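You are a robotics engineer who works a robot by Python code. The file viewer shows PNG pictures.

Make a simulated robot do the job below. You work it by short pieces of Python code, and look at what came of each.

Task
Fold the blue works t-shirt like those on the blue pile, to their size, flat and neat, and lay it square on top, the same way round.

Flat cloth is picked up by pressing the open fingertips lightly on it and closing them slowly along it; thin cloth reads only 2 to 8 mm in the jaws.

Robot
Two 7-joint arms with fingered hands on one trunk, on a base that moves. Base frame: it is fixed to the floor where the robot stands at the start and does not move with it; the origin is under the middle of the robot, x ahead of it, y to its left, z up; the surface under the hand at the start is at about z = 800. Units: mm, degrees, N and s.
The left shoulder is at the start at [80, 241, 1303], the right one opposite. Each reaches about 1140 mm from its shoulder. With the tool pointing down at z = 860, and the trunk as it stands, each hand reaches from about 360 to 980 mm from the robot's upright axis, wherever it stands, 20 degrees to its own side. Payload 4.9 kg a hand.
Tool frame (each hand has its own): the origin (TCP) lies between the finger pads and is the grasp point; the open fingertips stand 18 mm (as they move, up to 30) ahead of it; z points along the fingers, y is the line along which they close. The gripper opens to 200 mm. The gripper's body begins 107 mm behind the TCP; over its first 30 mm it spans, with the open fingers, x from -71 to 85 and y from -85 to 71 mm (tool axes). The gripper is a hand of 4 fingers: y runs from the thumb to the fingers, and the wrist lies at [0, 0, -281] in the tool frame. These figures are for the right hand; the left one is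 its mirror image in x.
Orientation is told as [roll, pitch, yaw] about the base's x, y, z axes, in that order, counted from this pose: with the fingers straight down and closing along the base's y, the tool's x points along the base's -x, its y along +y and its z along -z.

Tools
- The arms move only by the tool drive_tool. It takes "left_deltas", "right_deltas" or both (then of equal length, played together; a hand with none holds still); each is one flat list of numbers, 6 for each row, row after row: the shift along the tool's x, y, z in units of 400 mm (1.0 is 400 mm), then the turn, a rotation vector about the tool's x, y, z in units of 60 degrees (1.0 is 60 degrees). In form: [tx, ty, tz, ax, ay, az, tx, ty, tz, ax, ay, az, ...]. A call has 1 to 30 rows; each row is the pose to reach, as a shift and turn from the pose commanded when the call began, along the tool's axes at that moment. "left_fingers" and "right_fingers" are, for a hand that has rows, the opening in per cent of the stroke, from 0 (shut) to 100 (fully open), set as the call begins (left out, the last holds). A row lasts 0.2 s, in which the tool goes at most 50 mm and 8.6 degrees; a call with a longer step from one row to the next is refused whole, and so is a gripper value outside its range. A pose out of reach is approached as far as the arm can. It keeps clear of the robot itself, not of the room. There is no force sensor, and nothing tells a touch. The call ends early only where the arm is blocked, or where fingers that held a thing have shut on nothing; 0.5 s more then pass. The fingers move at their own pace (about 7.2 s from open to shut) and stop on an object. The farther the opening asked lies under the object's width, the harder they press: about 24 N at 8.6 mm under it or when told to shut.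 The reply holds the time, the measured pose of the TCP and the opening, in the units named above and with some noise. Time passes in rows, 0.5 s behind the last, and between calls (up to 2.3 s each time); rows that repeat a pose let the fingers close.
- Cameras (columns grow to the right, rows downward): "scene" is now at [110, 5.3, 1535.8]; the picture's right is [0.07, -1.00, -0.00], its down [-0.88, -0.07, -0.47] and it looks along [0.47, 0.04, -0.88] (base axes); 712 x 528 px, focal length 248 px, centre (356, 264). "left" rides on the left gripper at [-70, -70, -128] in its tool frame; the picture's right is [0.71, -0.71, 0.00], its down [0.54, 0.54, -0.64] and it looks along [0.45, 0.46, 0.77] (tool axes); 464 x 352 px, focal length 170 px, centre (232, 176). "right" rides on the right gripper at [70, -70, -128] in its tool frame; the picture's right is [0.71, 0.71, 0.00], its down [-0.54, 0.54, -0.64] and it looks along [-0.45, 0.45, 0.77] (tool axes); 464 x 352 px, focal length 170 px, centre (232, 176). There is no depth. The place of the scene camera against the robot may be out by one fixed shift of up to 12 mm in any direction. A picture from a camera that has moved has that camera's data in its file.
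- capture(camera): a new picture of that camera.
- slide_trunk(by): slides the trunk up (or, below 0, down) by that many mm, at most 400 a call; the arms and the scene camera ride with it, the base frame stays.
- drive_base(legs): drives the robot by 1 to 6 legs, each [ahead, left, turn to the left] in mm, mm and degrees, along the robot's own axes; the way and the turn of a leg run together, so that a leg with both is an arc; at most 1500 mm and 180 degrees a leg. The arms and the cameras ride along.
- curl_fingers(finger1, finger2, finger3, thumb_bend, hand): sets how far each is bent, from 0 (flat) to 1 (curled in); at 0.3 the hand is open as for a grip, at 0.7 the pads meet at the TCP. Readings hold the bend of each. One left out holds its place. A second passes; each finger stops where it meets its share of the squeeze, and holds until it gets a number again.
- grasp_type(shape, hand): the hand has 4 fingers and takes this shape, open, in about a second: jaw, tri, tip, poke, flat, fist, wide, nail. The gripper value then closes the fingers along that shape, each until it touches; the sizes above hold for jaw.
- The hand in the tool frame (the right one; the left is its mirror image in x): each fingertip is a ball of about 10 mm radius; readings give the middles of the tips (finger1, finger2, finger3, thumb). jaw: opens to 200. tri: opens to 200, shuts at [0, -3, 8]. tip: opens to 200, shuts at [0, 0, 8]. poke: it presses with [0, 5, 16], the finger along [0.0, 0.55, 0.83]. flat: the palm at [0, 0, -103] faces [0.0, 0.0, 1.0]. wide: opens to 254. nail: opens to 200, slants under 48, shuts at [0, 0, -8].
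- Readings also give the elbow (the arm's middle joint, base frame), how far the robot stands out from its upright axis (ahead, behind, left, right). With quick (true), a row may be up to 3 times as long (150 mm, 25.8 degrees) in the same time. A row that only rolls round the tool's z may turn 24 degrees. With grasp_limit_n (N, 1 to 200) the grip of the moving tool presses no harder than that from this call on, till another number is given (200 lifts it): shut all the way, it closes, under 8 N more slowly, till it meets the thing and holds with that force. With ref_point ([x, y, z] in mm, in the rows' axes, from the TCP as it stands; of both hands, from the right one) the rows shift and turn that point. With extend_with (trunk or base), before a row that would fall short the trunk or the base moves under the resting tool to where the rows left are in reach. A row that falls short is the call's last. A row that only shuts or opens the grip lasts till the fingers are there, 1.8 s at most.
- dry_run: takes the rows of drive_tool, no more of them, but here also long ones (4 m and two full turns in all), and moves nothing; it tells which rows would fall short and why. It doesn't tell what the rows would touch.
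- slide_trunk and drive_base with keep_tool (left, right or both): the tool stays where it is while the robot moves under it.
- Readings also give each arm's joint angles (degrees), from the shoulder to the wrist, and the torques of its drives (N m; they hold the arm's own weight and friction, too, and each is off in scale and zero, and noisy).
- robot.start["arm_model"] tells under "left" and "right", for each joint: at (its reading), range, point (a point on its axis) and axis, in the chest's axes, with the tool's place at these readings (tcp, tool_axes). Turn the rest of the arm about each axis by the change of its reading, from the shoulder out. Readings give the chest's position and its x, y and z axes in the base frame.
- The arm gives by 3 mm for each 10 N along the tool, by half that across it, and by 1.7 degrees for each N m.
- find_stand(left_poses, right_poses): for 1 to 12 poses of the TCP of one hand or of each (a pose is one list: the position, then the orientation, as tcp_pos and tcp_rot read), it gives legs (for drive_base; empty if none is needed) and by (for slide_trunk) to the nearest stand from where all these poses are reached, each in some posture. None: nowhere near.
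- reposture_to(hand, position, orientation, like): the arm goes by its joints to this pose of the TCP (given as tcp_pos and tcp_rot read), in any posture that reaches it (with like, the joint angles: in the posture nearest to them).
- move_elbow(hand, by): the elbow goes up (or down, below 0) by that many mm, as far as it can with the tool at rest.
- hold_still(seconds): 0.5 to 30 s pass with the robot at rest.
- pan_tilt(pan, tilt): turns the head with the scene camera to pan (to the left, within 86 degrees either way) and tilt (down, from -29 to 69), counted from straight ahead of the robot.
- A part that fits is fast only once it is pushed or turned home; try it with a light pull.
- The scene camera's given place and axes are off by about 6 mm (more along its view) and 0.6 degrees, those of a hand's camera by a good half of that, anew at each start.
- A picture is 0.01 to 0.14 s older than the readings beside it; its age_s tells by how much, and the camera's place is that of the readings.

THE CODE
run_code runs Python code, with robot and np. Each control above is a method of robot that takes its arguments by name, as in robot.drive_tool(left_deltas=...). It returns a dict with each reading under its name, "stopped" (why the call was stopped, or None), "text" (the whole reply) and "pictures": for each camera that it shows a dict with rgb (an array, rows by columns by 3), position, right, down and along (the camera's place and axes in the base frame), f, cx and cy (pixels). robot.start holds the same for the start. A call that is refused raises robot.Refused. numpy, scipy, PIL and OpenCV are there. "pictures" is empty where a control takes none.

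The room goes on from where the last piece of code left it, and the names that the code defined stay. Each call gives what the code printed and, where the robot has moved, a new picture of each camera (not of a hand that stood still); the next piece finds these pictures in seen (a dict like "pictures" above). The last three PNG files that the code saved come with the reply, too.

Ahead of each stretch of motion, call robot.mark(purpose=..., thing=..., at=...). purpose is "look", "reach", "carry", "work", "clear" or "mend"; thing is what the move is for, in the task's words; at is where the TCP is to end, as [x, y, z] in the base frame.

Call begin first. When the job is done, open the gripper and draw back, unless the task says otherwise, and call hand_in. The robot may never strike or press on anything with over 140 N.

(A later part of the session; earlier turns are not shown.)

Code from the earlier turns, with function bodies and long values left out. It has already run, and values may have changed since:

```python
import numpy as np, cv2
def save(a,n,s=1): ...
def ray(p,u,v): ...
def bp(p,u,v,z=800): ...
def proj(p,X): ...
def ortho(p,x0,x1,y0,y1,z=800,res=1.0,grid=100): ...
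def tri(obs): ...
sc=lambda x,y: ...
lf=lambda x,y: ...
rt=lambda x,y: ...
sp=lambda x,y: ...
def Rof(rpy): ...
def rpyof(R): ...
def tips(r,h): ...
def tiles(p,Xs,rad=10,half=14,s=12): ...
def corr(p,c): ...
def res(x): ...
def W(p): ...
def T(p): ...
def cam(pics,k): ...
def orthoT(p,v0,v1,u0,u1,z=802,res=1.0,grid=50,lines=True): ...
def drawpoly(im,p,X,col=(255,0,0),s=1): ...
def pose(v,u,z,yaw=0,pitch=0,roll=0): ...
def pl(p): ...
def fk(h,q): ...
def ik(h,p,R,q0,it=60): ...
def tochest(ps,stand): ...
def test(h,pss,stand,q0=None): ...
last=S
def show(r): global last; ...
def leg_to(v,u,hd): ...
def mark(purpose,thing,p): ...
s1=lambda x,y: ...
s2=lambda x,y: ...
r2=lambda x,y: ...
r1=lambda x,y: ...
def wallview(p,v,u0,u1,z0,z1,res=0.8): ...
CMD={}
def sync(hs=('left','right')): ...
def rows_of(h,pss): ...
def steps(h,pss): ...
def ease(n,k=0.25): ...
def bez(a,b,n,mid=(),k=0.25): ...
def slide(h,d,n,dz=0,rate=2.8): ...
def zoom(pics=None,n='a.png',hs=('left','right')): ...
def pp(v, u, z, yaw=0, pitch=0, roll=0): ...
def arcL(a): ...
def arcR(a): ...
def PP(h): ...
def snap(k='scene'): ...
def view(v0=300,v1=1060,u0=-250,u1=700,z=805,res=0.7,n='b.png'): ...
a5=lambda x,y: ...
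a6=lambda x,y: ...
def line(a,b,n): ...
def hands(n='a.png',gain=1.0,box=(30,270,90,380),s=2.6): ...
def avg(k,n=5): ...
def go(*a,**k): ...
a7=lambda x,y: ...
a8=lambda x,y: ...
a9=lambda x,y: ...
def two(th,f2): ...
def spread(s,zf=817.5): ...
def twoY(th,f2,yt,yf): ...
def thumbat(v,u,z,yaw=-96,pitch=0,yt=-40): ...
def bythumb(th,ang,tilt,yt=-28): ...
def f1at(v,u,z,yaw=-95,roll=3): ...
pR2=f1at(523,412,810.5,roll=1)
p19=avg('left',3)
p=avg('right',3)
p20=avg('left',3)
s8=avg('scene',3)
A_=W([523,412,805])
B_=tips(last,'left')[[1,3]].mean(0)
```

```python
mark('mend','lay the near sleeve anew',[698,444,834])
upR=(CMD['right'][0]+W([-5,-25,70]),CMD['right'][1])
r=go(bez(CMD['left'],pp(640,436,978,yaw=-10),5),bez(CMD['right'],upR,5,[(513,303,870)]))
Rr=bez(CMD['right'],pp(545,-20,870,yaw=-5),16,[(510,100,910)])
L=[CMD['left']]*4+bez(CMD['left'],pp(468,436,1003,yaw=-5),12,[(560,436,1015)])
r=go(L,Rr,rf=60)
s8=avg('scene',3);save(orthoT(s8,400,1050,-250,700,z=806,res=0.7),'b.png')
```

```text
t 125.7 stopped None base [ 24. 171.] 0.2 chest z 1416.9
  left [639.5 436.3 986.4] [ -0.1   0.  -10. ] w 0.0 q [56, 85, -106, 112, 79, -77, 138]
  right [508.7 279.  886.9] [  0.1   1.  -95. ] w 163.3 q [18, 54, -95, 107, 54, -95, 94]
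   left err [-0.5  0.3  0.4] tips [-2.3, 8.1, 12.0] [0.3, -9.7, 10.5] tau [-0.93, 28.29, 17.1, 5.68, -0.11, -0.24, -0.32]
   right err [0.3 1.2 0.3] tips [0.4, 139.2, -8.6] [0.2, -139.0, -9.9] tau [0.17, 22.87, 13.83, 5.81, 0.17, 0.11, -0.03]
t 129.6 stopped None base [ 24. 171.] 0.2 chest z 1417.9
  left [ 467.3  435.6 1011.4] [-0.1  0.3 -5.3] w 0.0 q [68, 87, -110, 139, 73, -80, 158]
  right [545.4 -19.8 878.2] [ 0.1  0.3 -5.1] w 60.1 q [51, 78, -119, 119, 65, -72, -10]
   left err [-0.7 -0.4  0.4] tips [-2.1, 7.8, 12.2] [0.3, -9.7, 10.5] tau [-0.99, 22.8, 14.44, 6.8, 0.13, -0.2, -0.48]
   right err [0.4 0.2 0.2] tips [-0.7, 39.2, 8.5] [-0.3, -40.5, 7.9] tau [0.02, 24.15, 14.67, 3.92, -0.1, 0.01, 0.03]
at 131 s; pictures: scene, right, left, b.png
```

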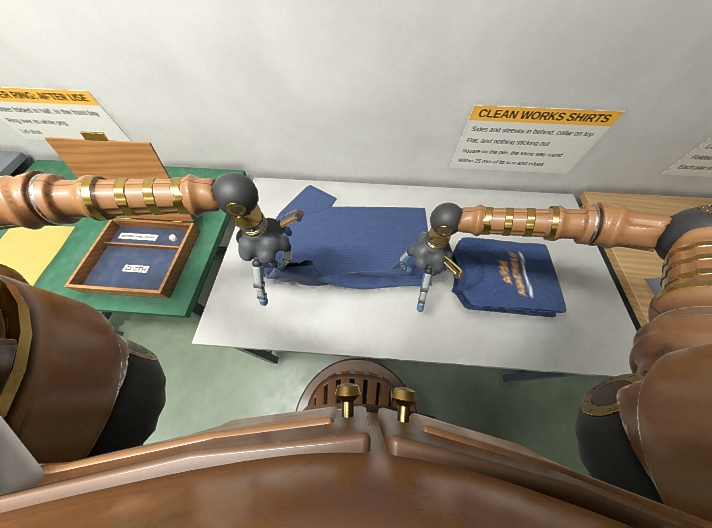

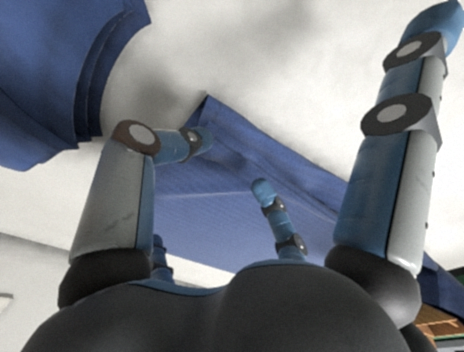

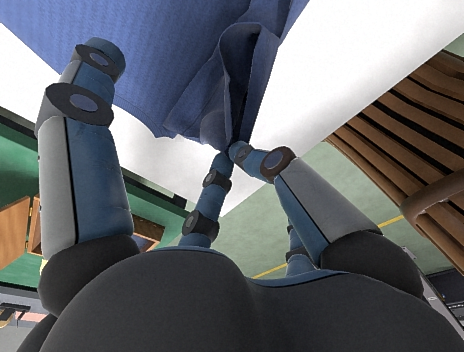

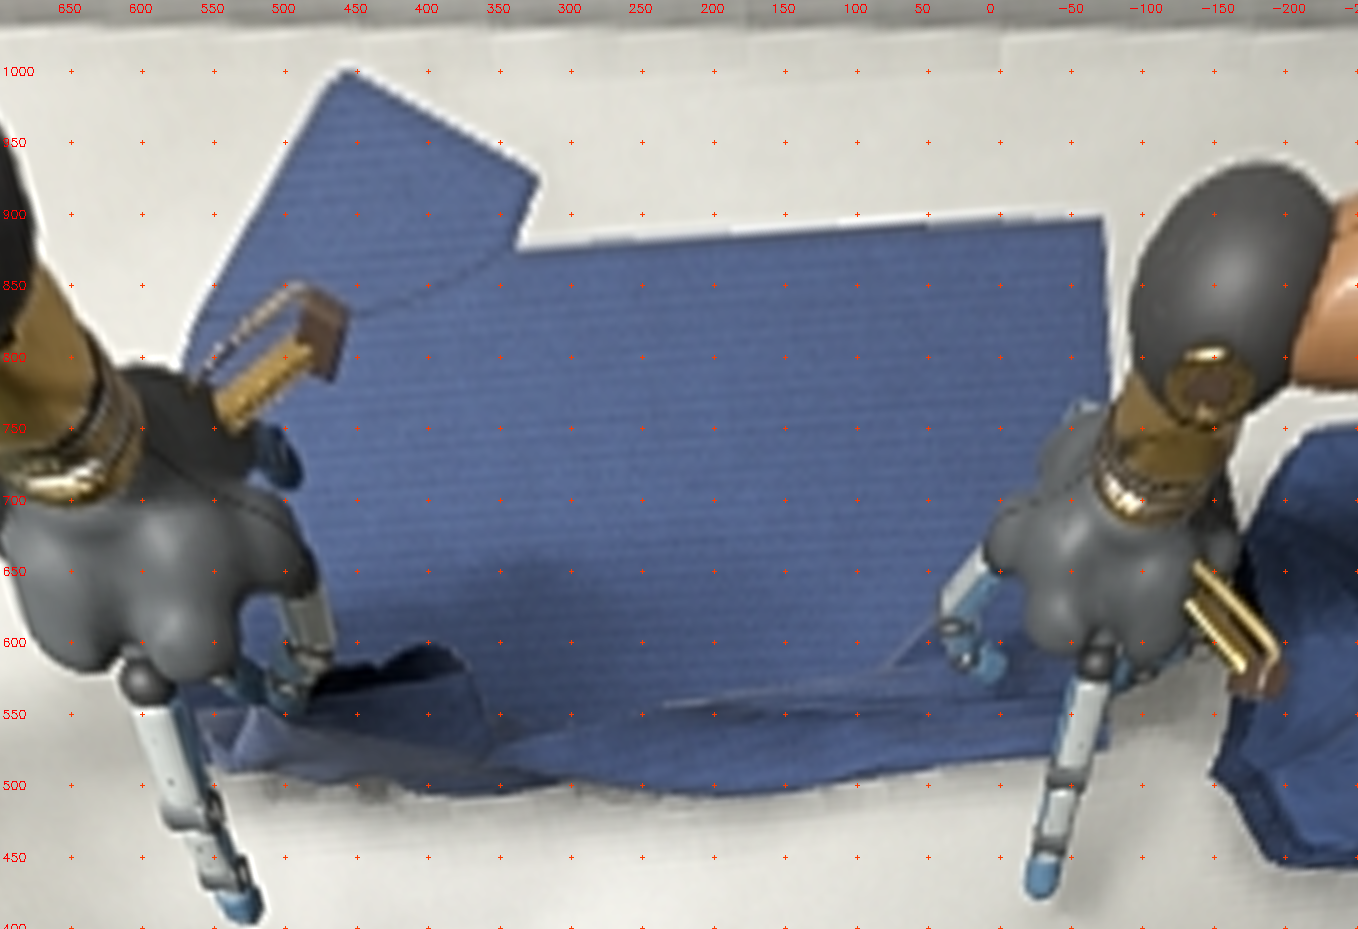

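```python
Ls=[]
for e in ease(20):
    a=85+e*(175.5-85);t=np.radians(a);rad=205-8*np.sin(t)
    Ls.append(pp(486-rad*np.cos(t),436+10*e,809+(rad-2)*np.sin(t),yaw=-5))
print(T(Ls[0][0]),T(Ls[-1][0]))
r=go(Ls,None)
s8=avg('scene',3);save(orthoT(s8,400,1050,-250,700,z=806,res=0.7),'b.png')
p21=avg('left',3);save(np.clip(p21['rgb']*1.2,0,255),'a.png',3)
```

```text
[ 472.70695773  436.125      1011.57382791] [689.74231556 446.         832.8779498 ]
t 137.4 stopped None base [ 24. 171.] 0.2 chest z 1416.9
  left [689.1 446.1 833.4] [ 0.   0.  -5.3] w 0.0 q [50, 74, -113, 93, 72, -68, 135]
  right [545.3 -19.9 878.2] [ 0.1  0.3 -5.1] w 60.1 q [51, 78, -119, 119, 65, -72, -10]
   left err [-0.7  0.1  0.5] tips [-2.1, 7.8, 12.2] [0.3, -9.7, 10.5] tau [-0.84, 30.33, 15.99, 7.1, -0.04, -0.05, -0.41]
   right err [0.3 0.1 0.2] tips [-0.7, 39.2, 8.5] [-0.3, -40.5, 7.9] tau [0.79, 23.69, 14.65, 3.28, -0.01, 0.12, -0.08]
at 139 s; pictures: scene, left, b.png, a.png
```

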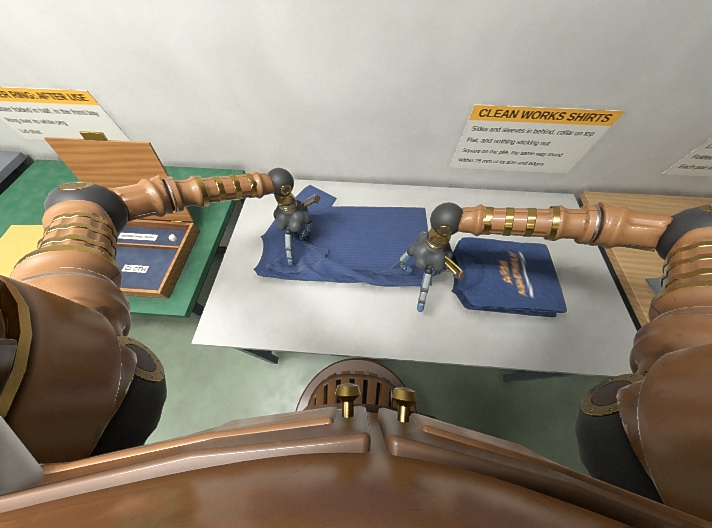

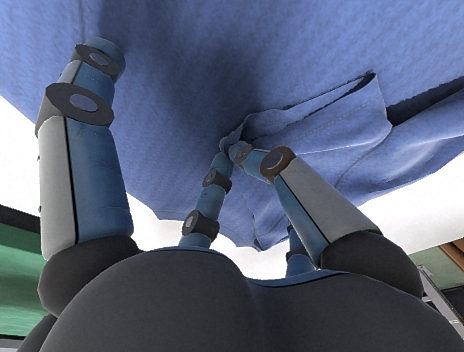

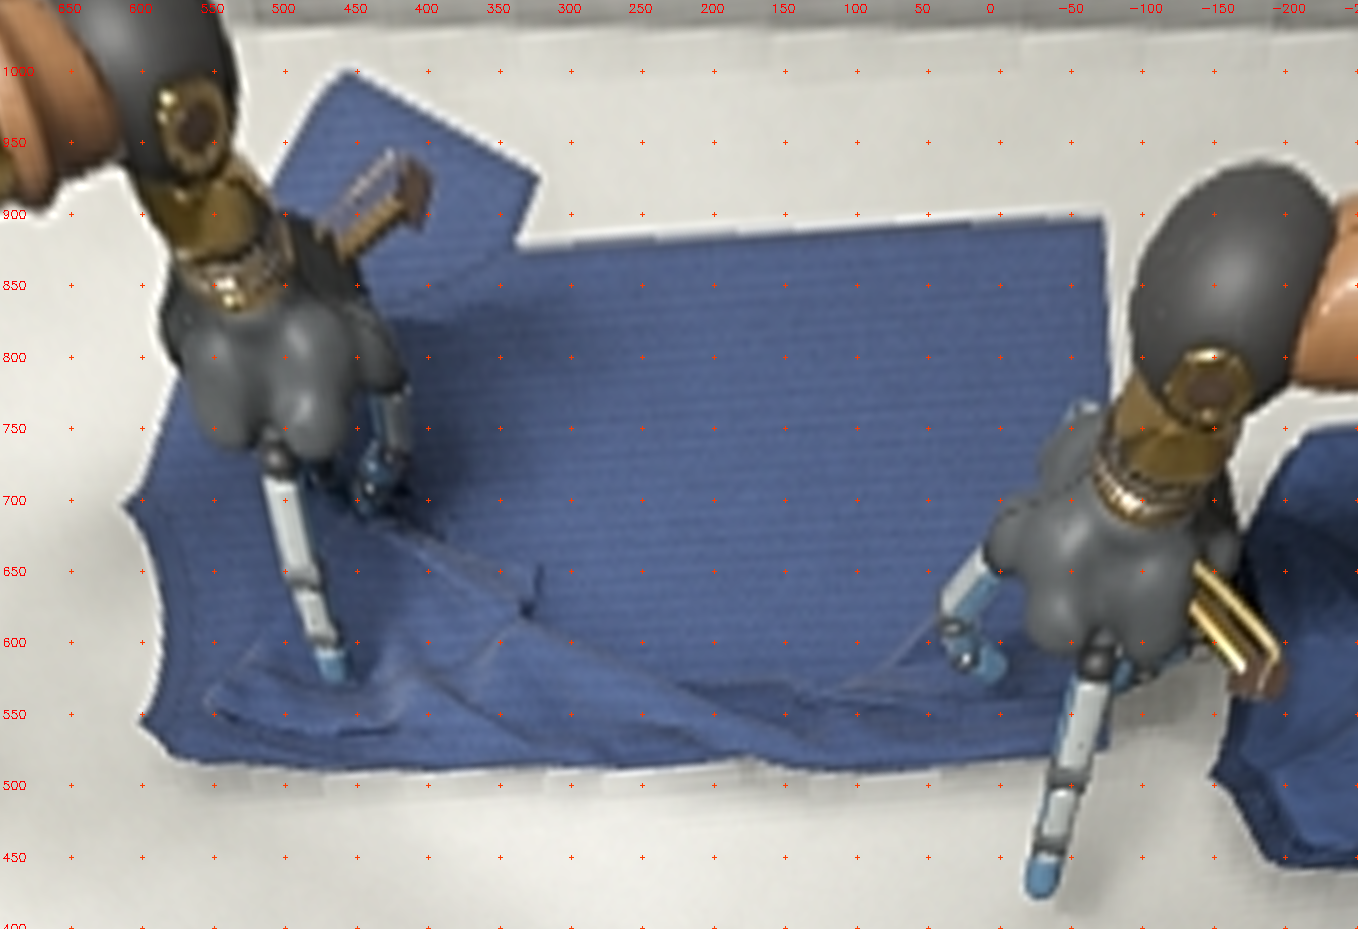

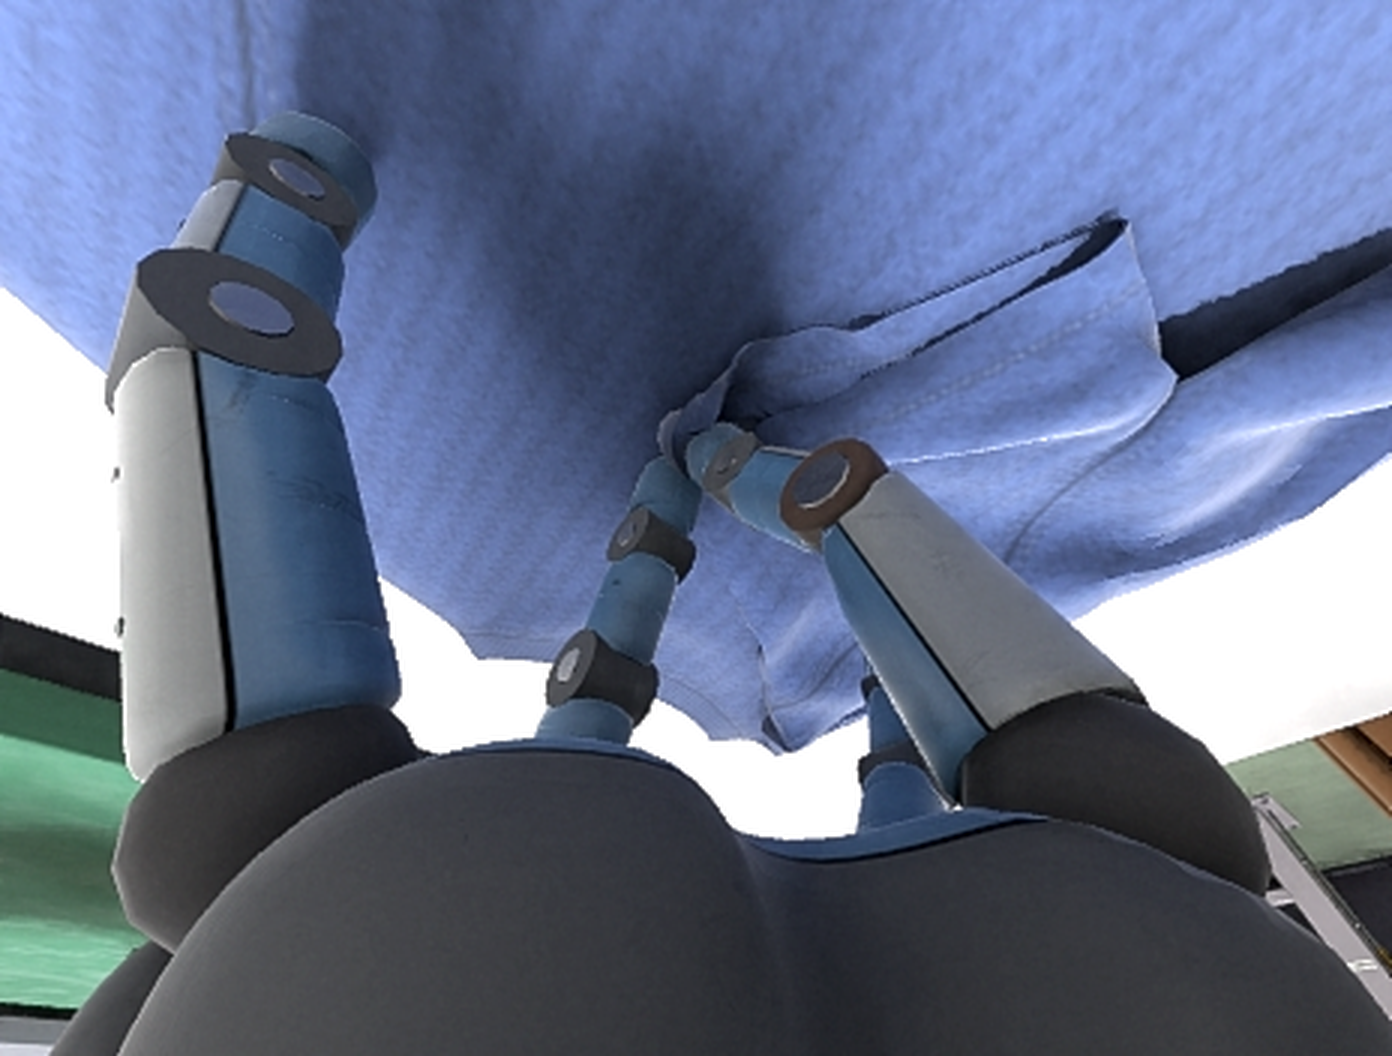

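```python
q1=avg('right',6);save(np.clip(q1['rgb'][60:300,130:440]*1.4,0,255),'a.png',4.5)
a=orthoT(q1,470,680,-120,260,z=812,res=0.3,grid=20);save(np.clip(a*1.4,0,255),'b.png')
a=orthoT(p21,470,760,100,620,z=812,res=0.4,grid=20);save(np.clip(a*1.2,0,255),'c.png')
```

```text
at 139 s; pictures: a.png, b.png, c.png
```

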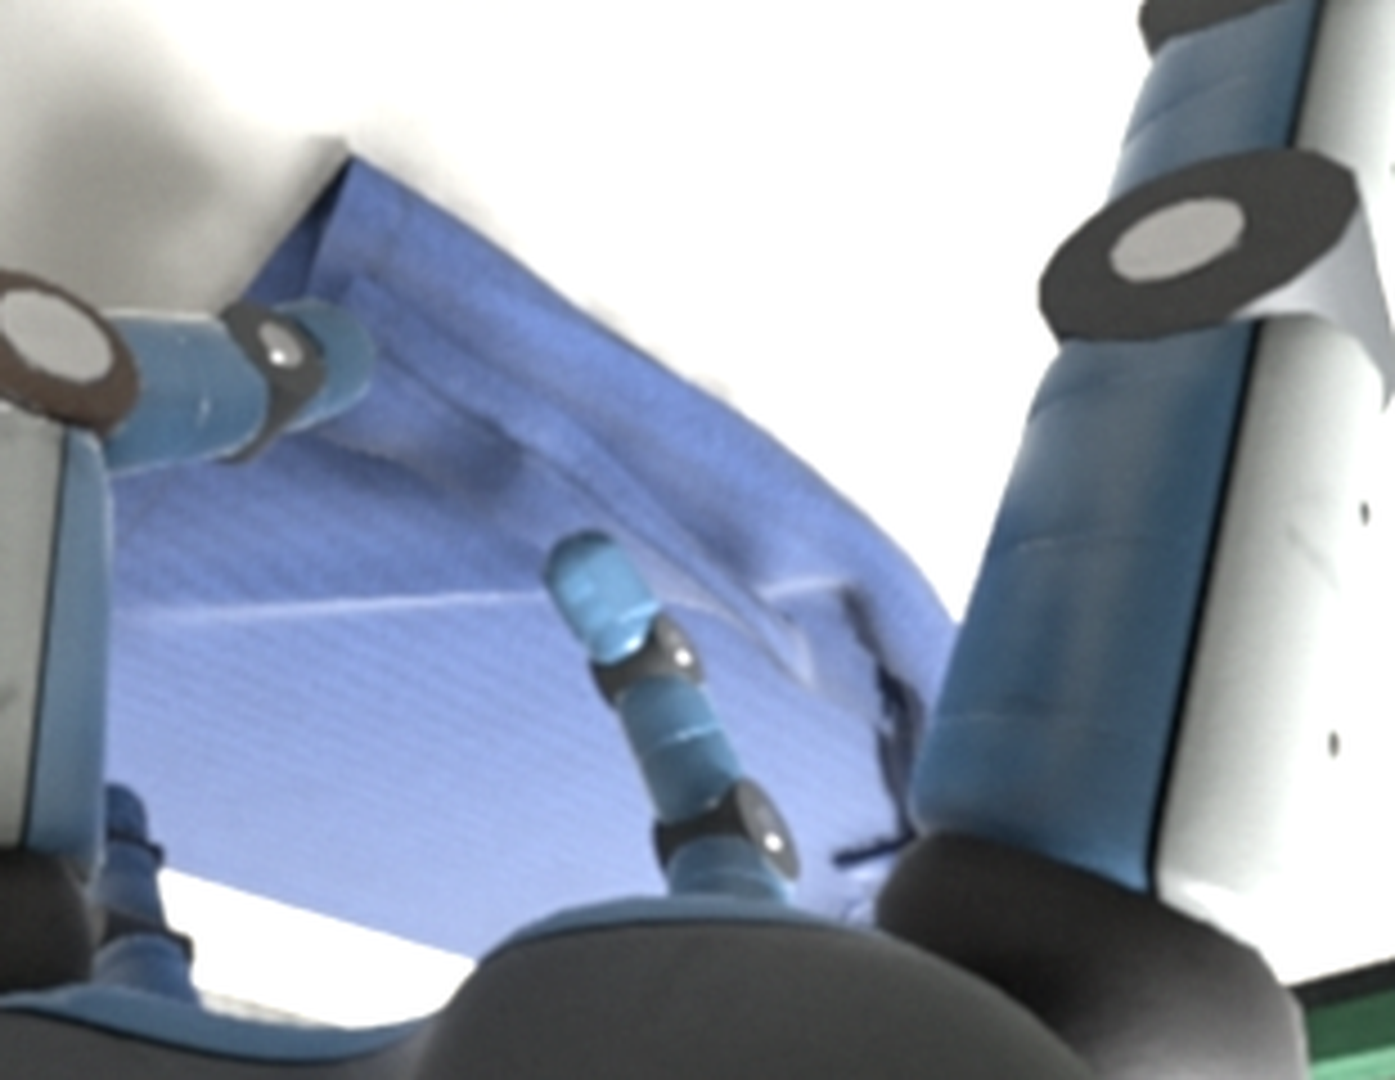

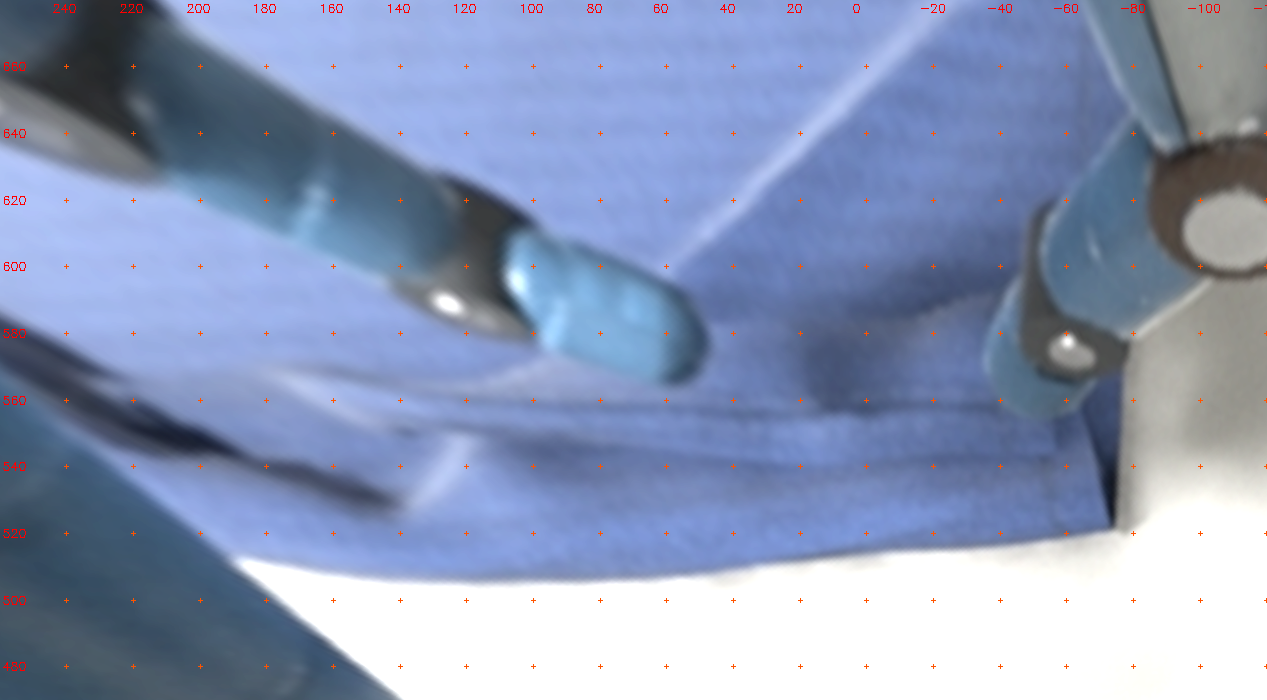

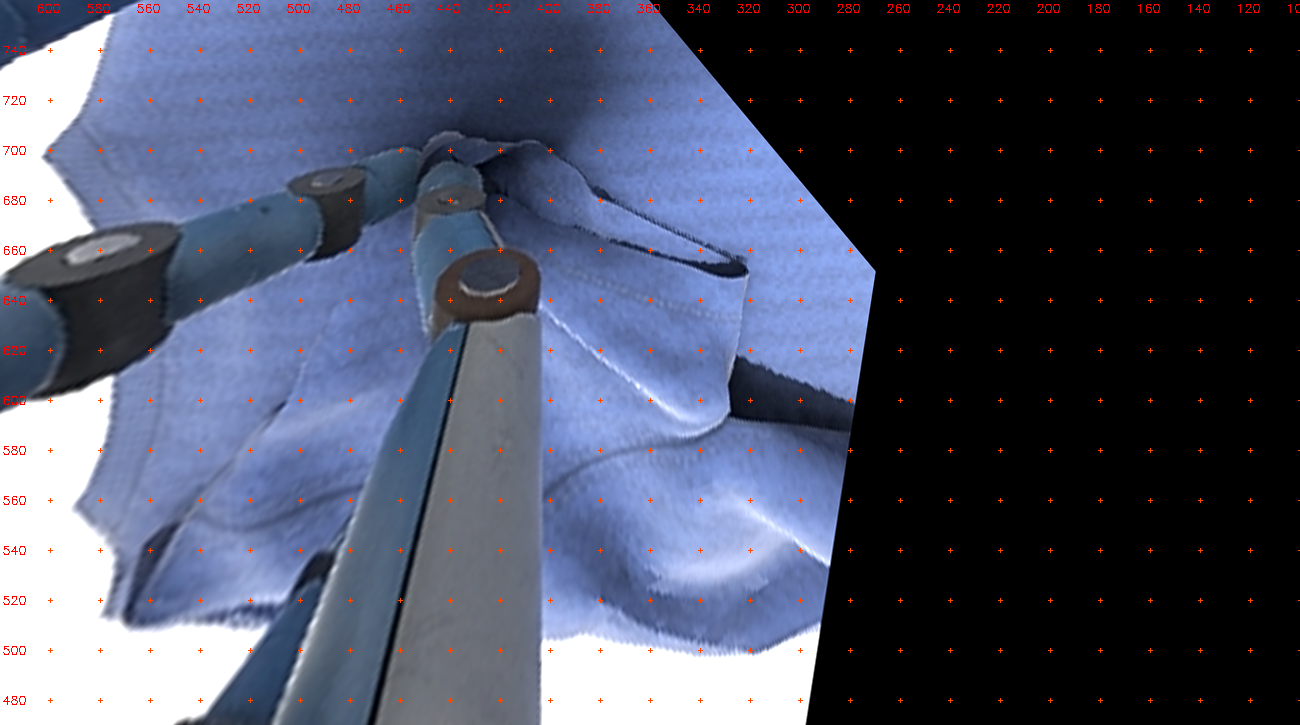

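```python
mark('mend','open the near flap out again',[275,440,835])
r=show(robot.drive_base(legs=[leg_to(-175,170,0)],keep_tool='left'));sync()
Ls=[]
for e in ease(30):
    a=175.5+e*(4-175.5);t=np.radians(a);c=500-12*e;rad=190+22*min(1,2*e)-6*np.sin(t)
    Ls.append(pp(c-rad*np.cos(t),446-16*e,809+(rad-2)*np.sin(t),yaw=-5))
print(T(Ls[0][0]),T(Ls[15][0]),T(Ls[-1][0]))
go(Ls,None,dry=True)
```

```text
t 143.1 stopped None base [-176.  172.] -0.6 chest z 1417.7
  left [688.6 445.7 832.6] [ 0.  0. -5.] w 0.0 q [24, 71, -100, 41, 85, -69, 105]
  right [343.2 -22.4 878.2] [ 0.1  0.2 -5.4] w 60.1 q [51, 78, -119, 119, 65, -72, -10]
[688.69138151 445.88857939 835.62480225] [ 466.90412465  437.33147632 1019.34345815] [276.93394065 430.         831.61966369]
[(np.float64(26.3), np.float64(0.1))]
every row is in reach
left fingertips at the last pose, as now bent (base frame): [[522.0, 241.0, 826.0], [425.0, 299.0, 819.0], [315.0, 347.0, 824.0], [414.0, 285.0, 820.0]]
at 143 s; pictures: scene, right
```

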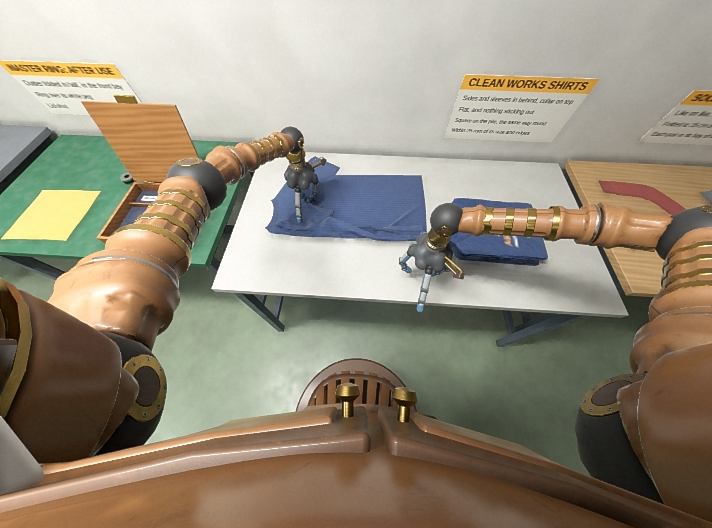

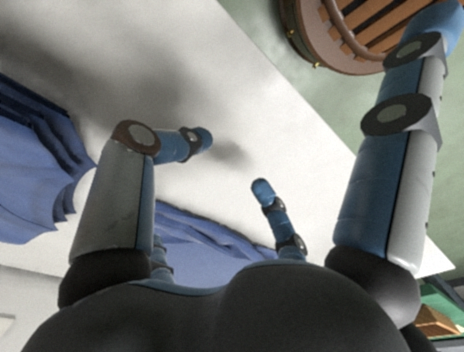

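```python
Rr=bez(CMD['right'],pp(410,-82,915,yaw=45),30,[(360,-50,925)])
r=go(Ls,Rr,rf=34)
s8=avg('scene',3);save(orthoT(s8,200,1050,-250,700,z=804,res=0.75),'b.png')
```

```text
t 149.8 stopped None base [-176.  172.] -0.6 chest z 1418.2
  left [276.1 429.8 831.7] [-0.1  0.  -5.1] w 0.0 q [70, 67, -124, 124, 52, -78, 150]
  right [410.4 -81.9 922.9] [ 0.  -0.2 44.9] w 33.5 q [51, 89, -118, 113, 77, -65, -70]
   left err [-0.8 -0.2  0.1] tips [-2.1, 7.8, 12.2] [0.3, -9.7, 10.5] tau [0.31, 20.7, 13.11, 10.68, 0.06, -0.19, -0.44]
   right err [ 0.4  0.1 -0.1] tips [-0.1, 25.9, 8.7] [-0.1, -27.0, 8.4] tau [0.45, 26.2, 14.4, 0.04, -0.08, 0.07, -0.01]
at 151 s; pictures: scene, right, left, b.png
```

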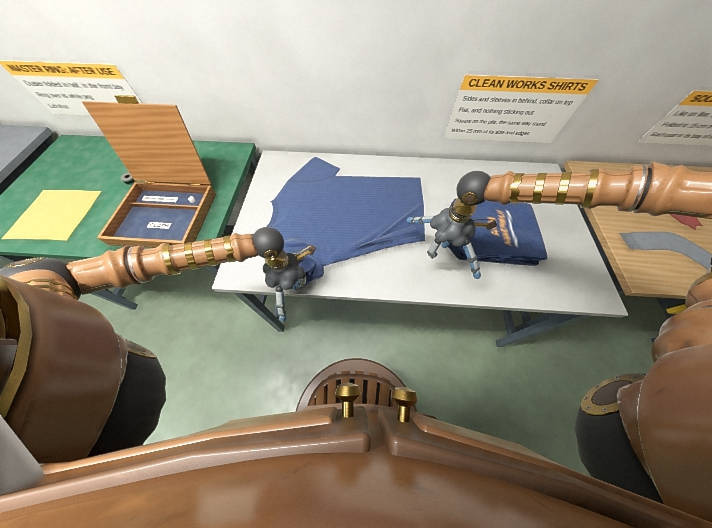

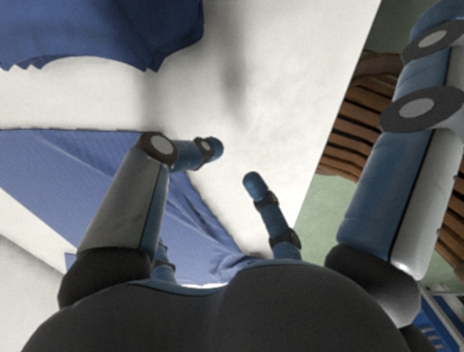

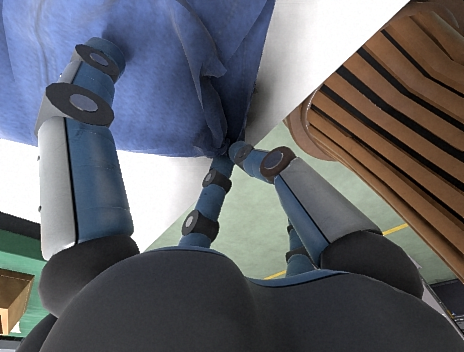

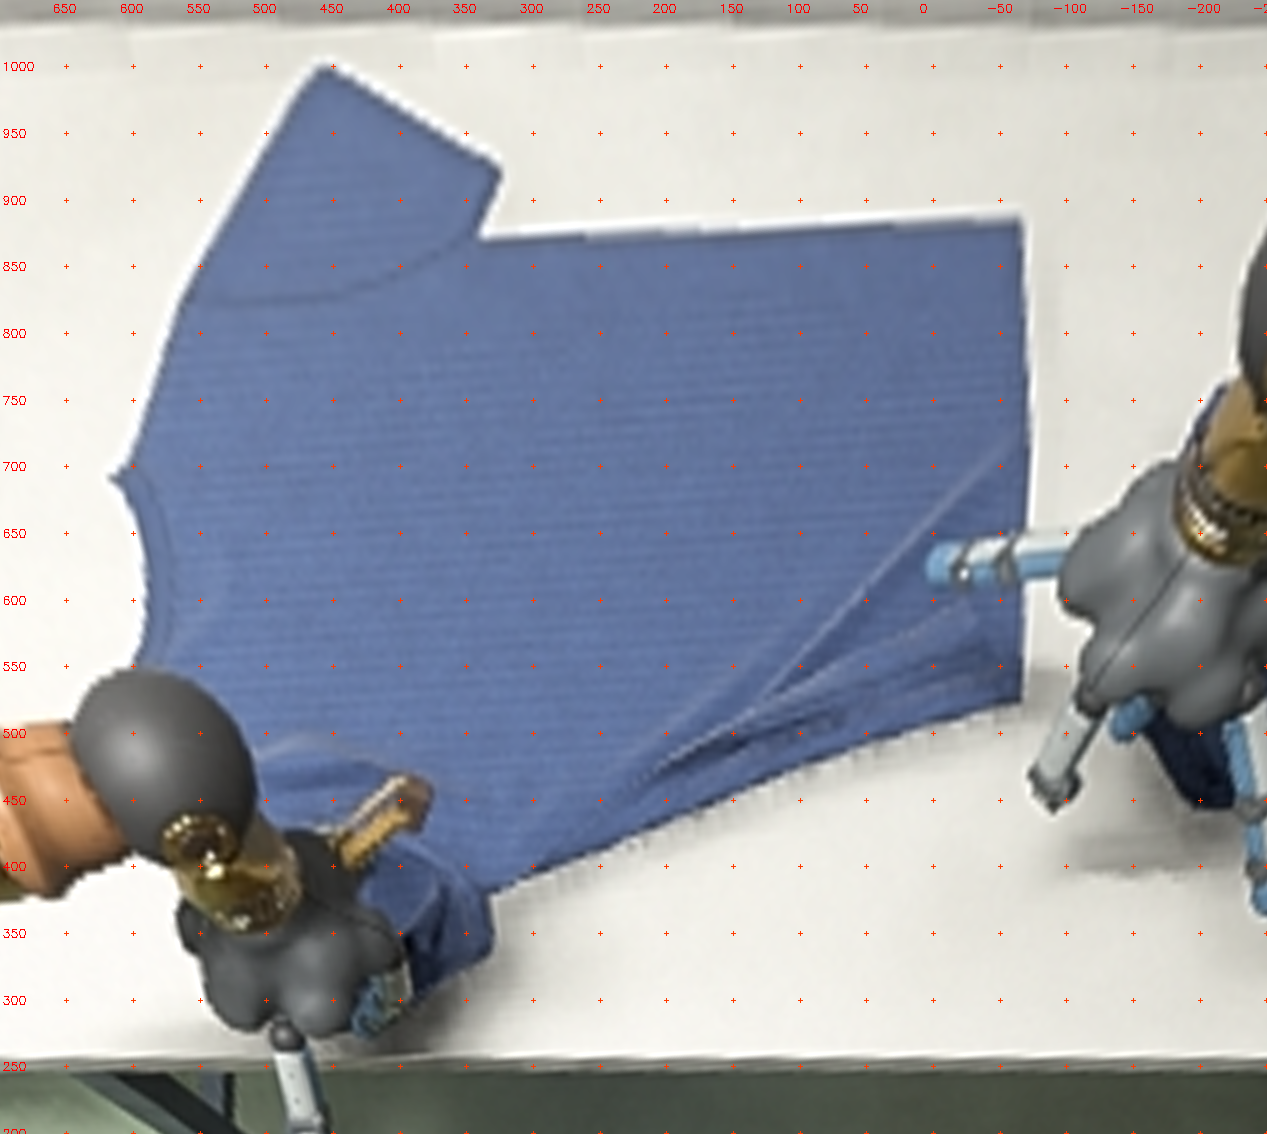

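```python
mark('mend','near hem corner of the t-shirt',[562,-25,868])
q2=avg('right',4)
r=go(None,bez(CMD['right'],pp(555,-30,862,yaw=20),9,[(520,-40,900)]))
q3=avg('right',6);save(np.clip(q3['rgb'][60:300,100:410]*1.4,0,255),'a.png',4.5)
a=orthoT(q3,480,680,-100,200,z=814,res=0.3,grid=20);save(np.clip(a*1.4,0,255),'b.png')
p22=avg('left',3);save(np.clip(p22['rgb'][0:240,80:330]*1.3,0,255),'c.png',5)
```

```text
t 152.8 stopped None base [-176.  172.] -0.6 chest z 1416.8
  left [276.  430.6 831.3] [-0.1  0.  -5.1] w 0.0 q [70, 67, -124, 124, 52, -78, 150]
  right [555.3 -29.1 870. ] [-0.1  0.  20. ] w 33.5 q [35, 80, -113, 83, 82, -66, -59]
   left err [-0.9  0.6 -0.3] tips [-2.1, 7.8, 12.2] [0.3, -9.7, 10.5] tau [-0.21, 21.03, 13.52, 11.02, 0.18, -0.24, -0.5]
   right err [0.3 0.9 0. ] tips [-0.1, 25.9, 8.7] [-0.1, -27.0, 8.4] tau [0.72, 31.88, 14.89, -0.79, -0.14, 0.18, 0.0]
at 153 s; pictures: scene, right, a.png, b.png, c.png
```

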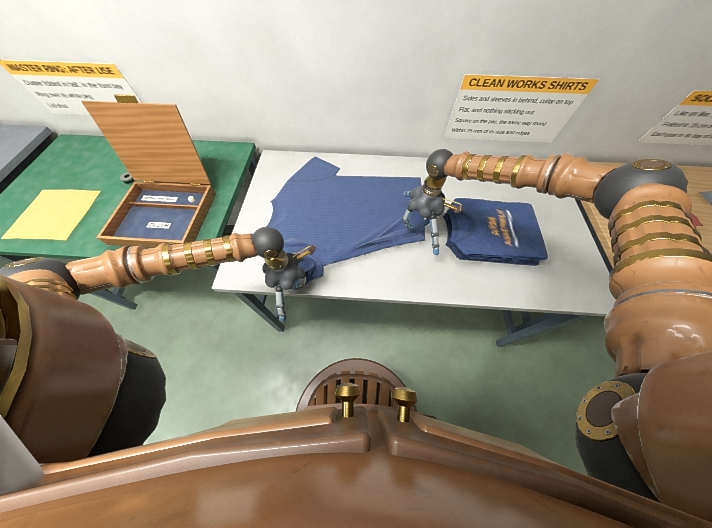

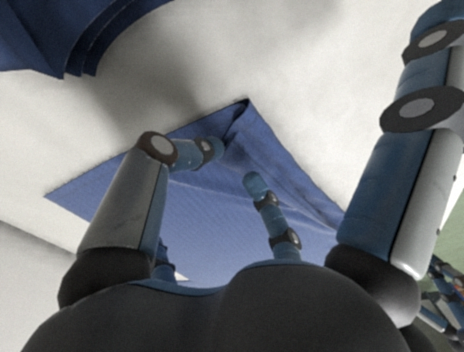

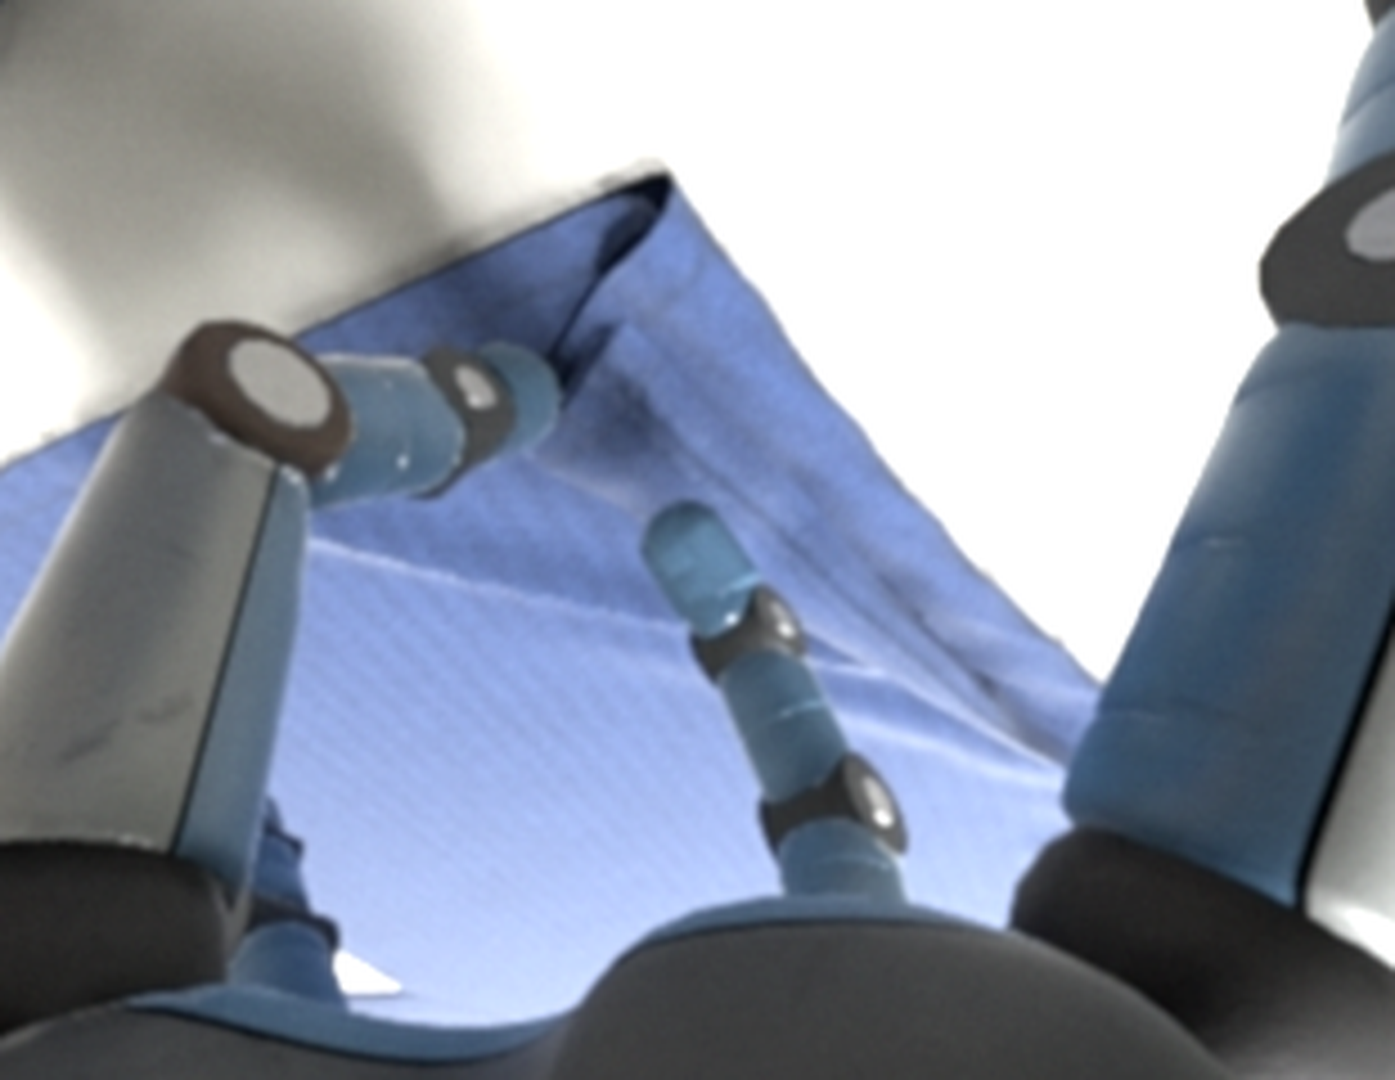

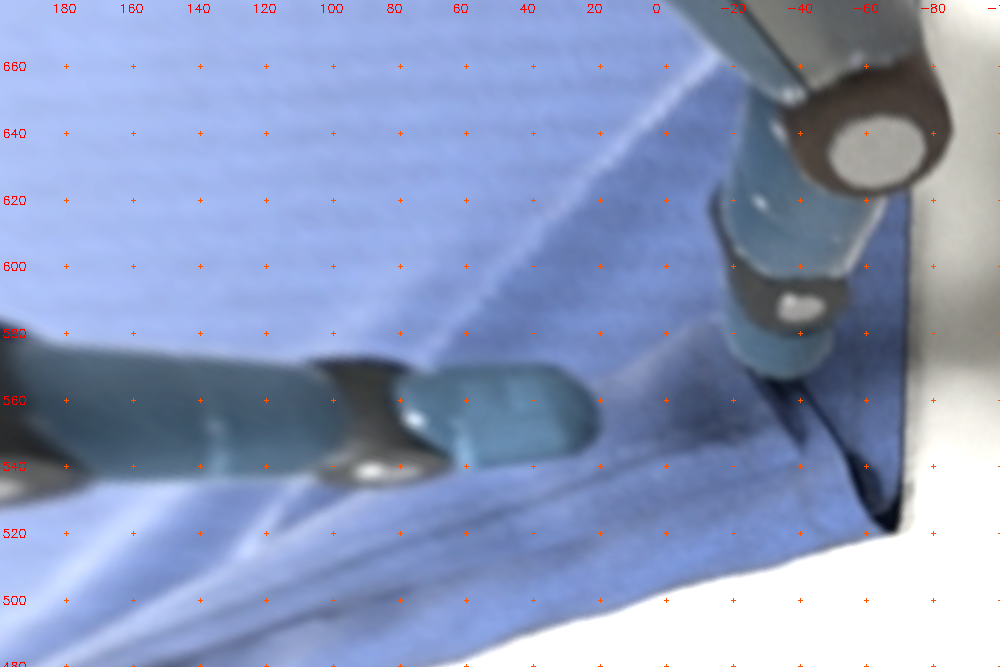

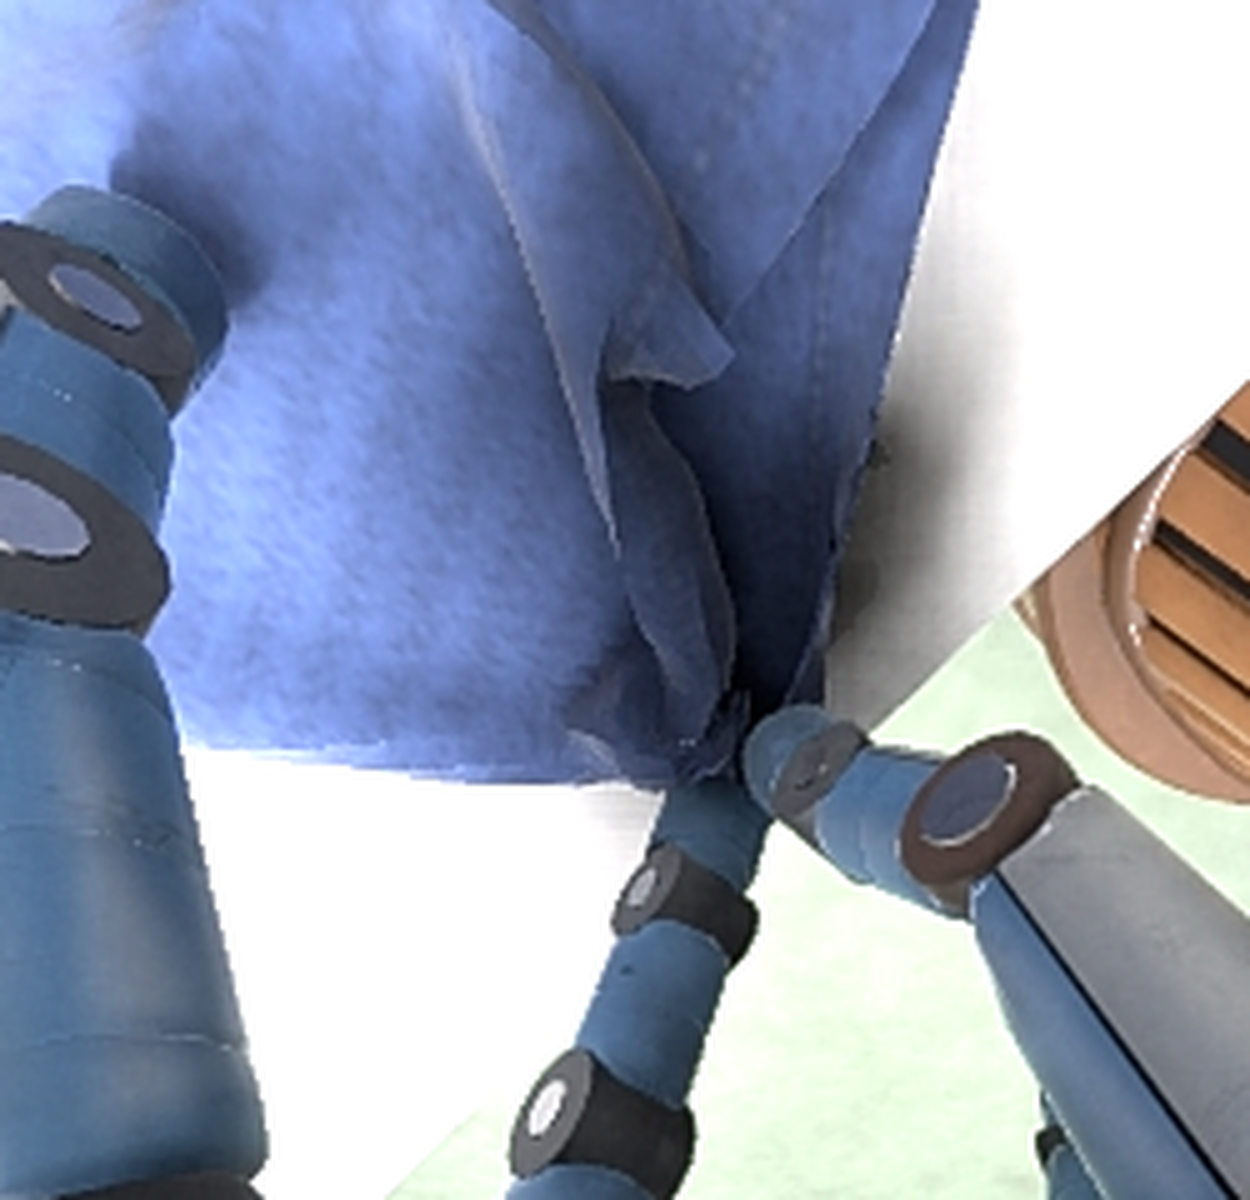

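```python
mark('mend','draw the near hem corner out flat',[411,-33,821])
h0=pp(548,3,820.5,yaw=16);h1=pp(488,-13,817.5,yaw=10)
r=go(None,bez(CMD['right'],h0,6,[(548,3,860)])+bez(h0,h1,8))
q4=avg('right',4);save(np.clip(q4['rgb'][60:300,100:410]*1.4,0,255),'a.png',4.5)
s8=avg('scene',3);save(orthoT(s8,200,1050,-250,700,z=804,res=0.75),'b.png')
```

```text
t 156.1 stopped None base [-176.  172.] -0.6 chest z 1417.2
  left [276.  430.7 831.3] [-0.1  0.  -5.1] w 0.0 q [70, 67, -124, 124, 52, -78, 150]
  right [488.8 -12.1 825.8] [-0.1 -0.1  9.9] w 33.8 q [38, 78, -117, 92, 75, -64, -40]
   left err [-1.   0.7 -0.3] tips [-2.1, 7.8, 12.2] [0.3, -9.7, 10.5] tau [-0.68, 21.55, 13.27, 10.63, -0.16, -0.16, -0.46]
   right err [0.8 0.9 0.3] tips [-0.1, 25.9, 8.7] [-0.1, -26.2, 7.8] tau [0.23, 28.66, 14.41, 0.68, 0.07, -0.11, -0.14]
at 156 s; pictures: scene, right, a.png, b.png
```

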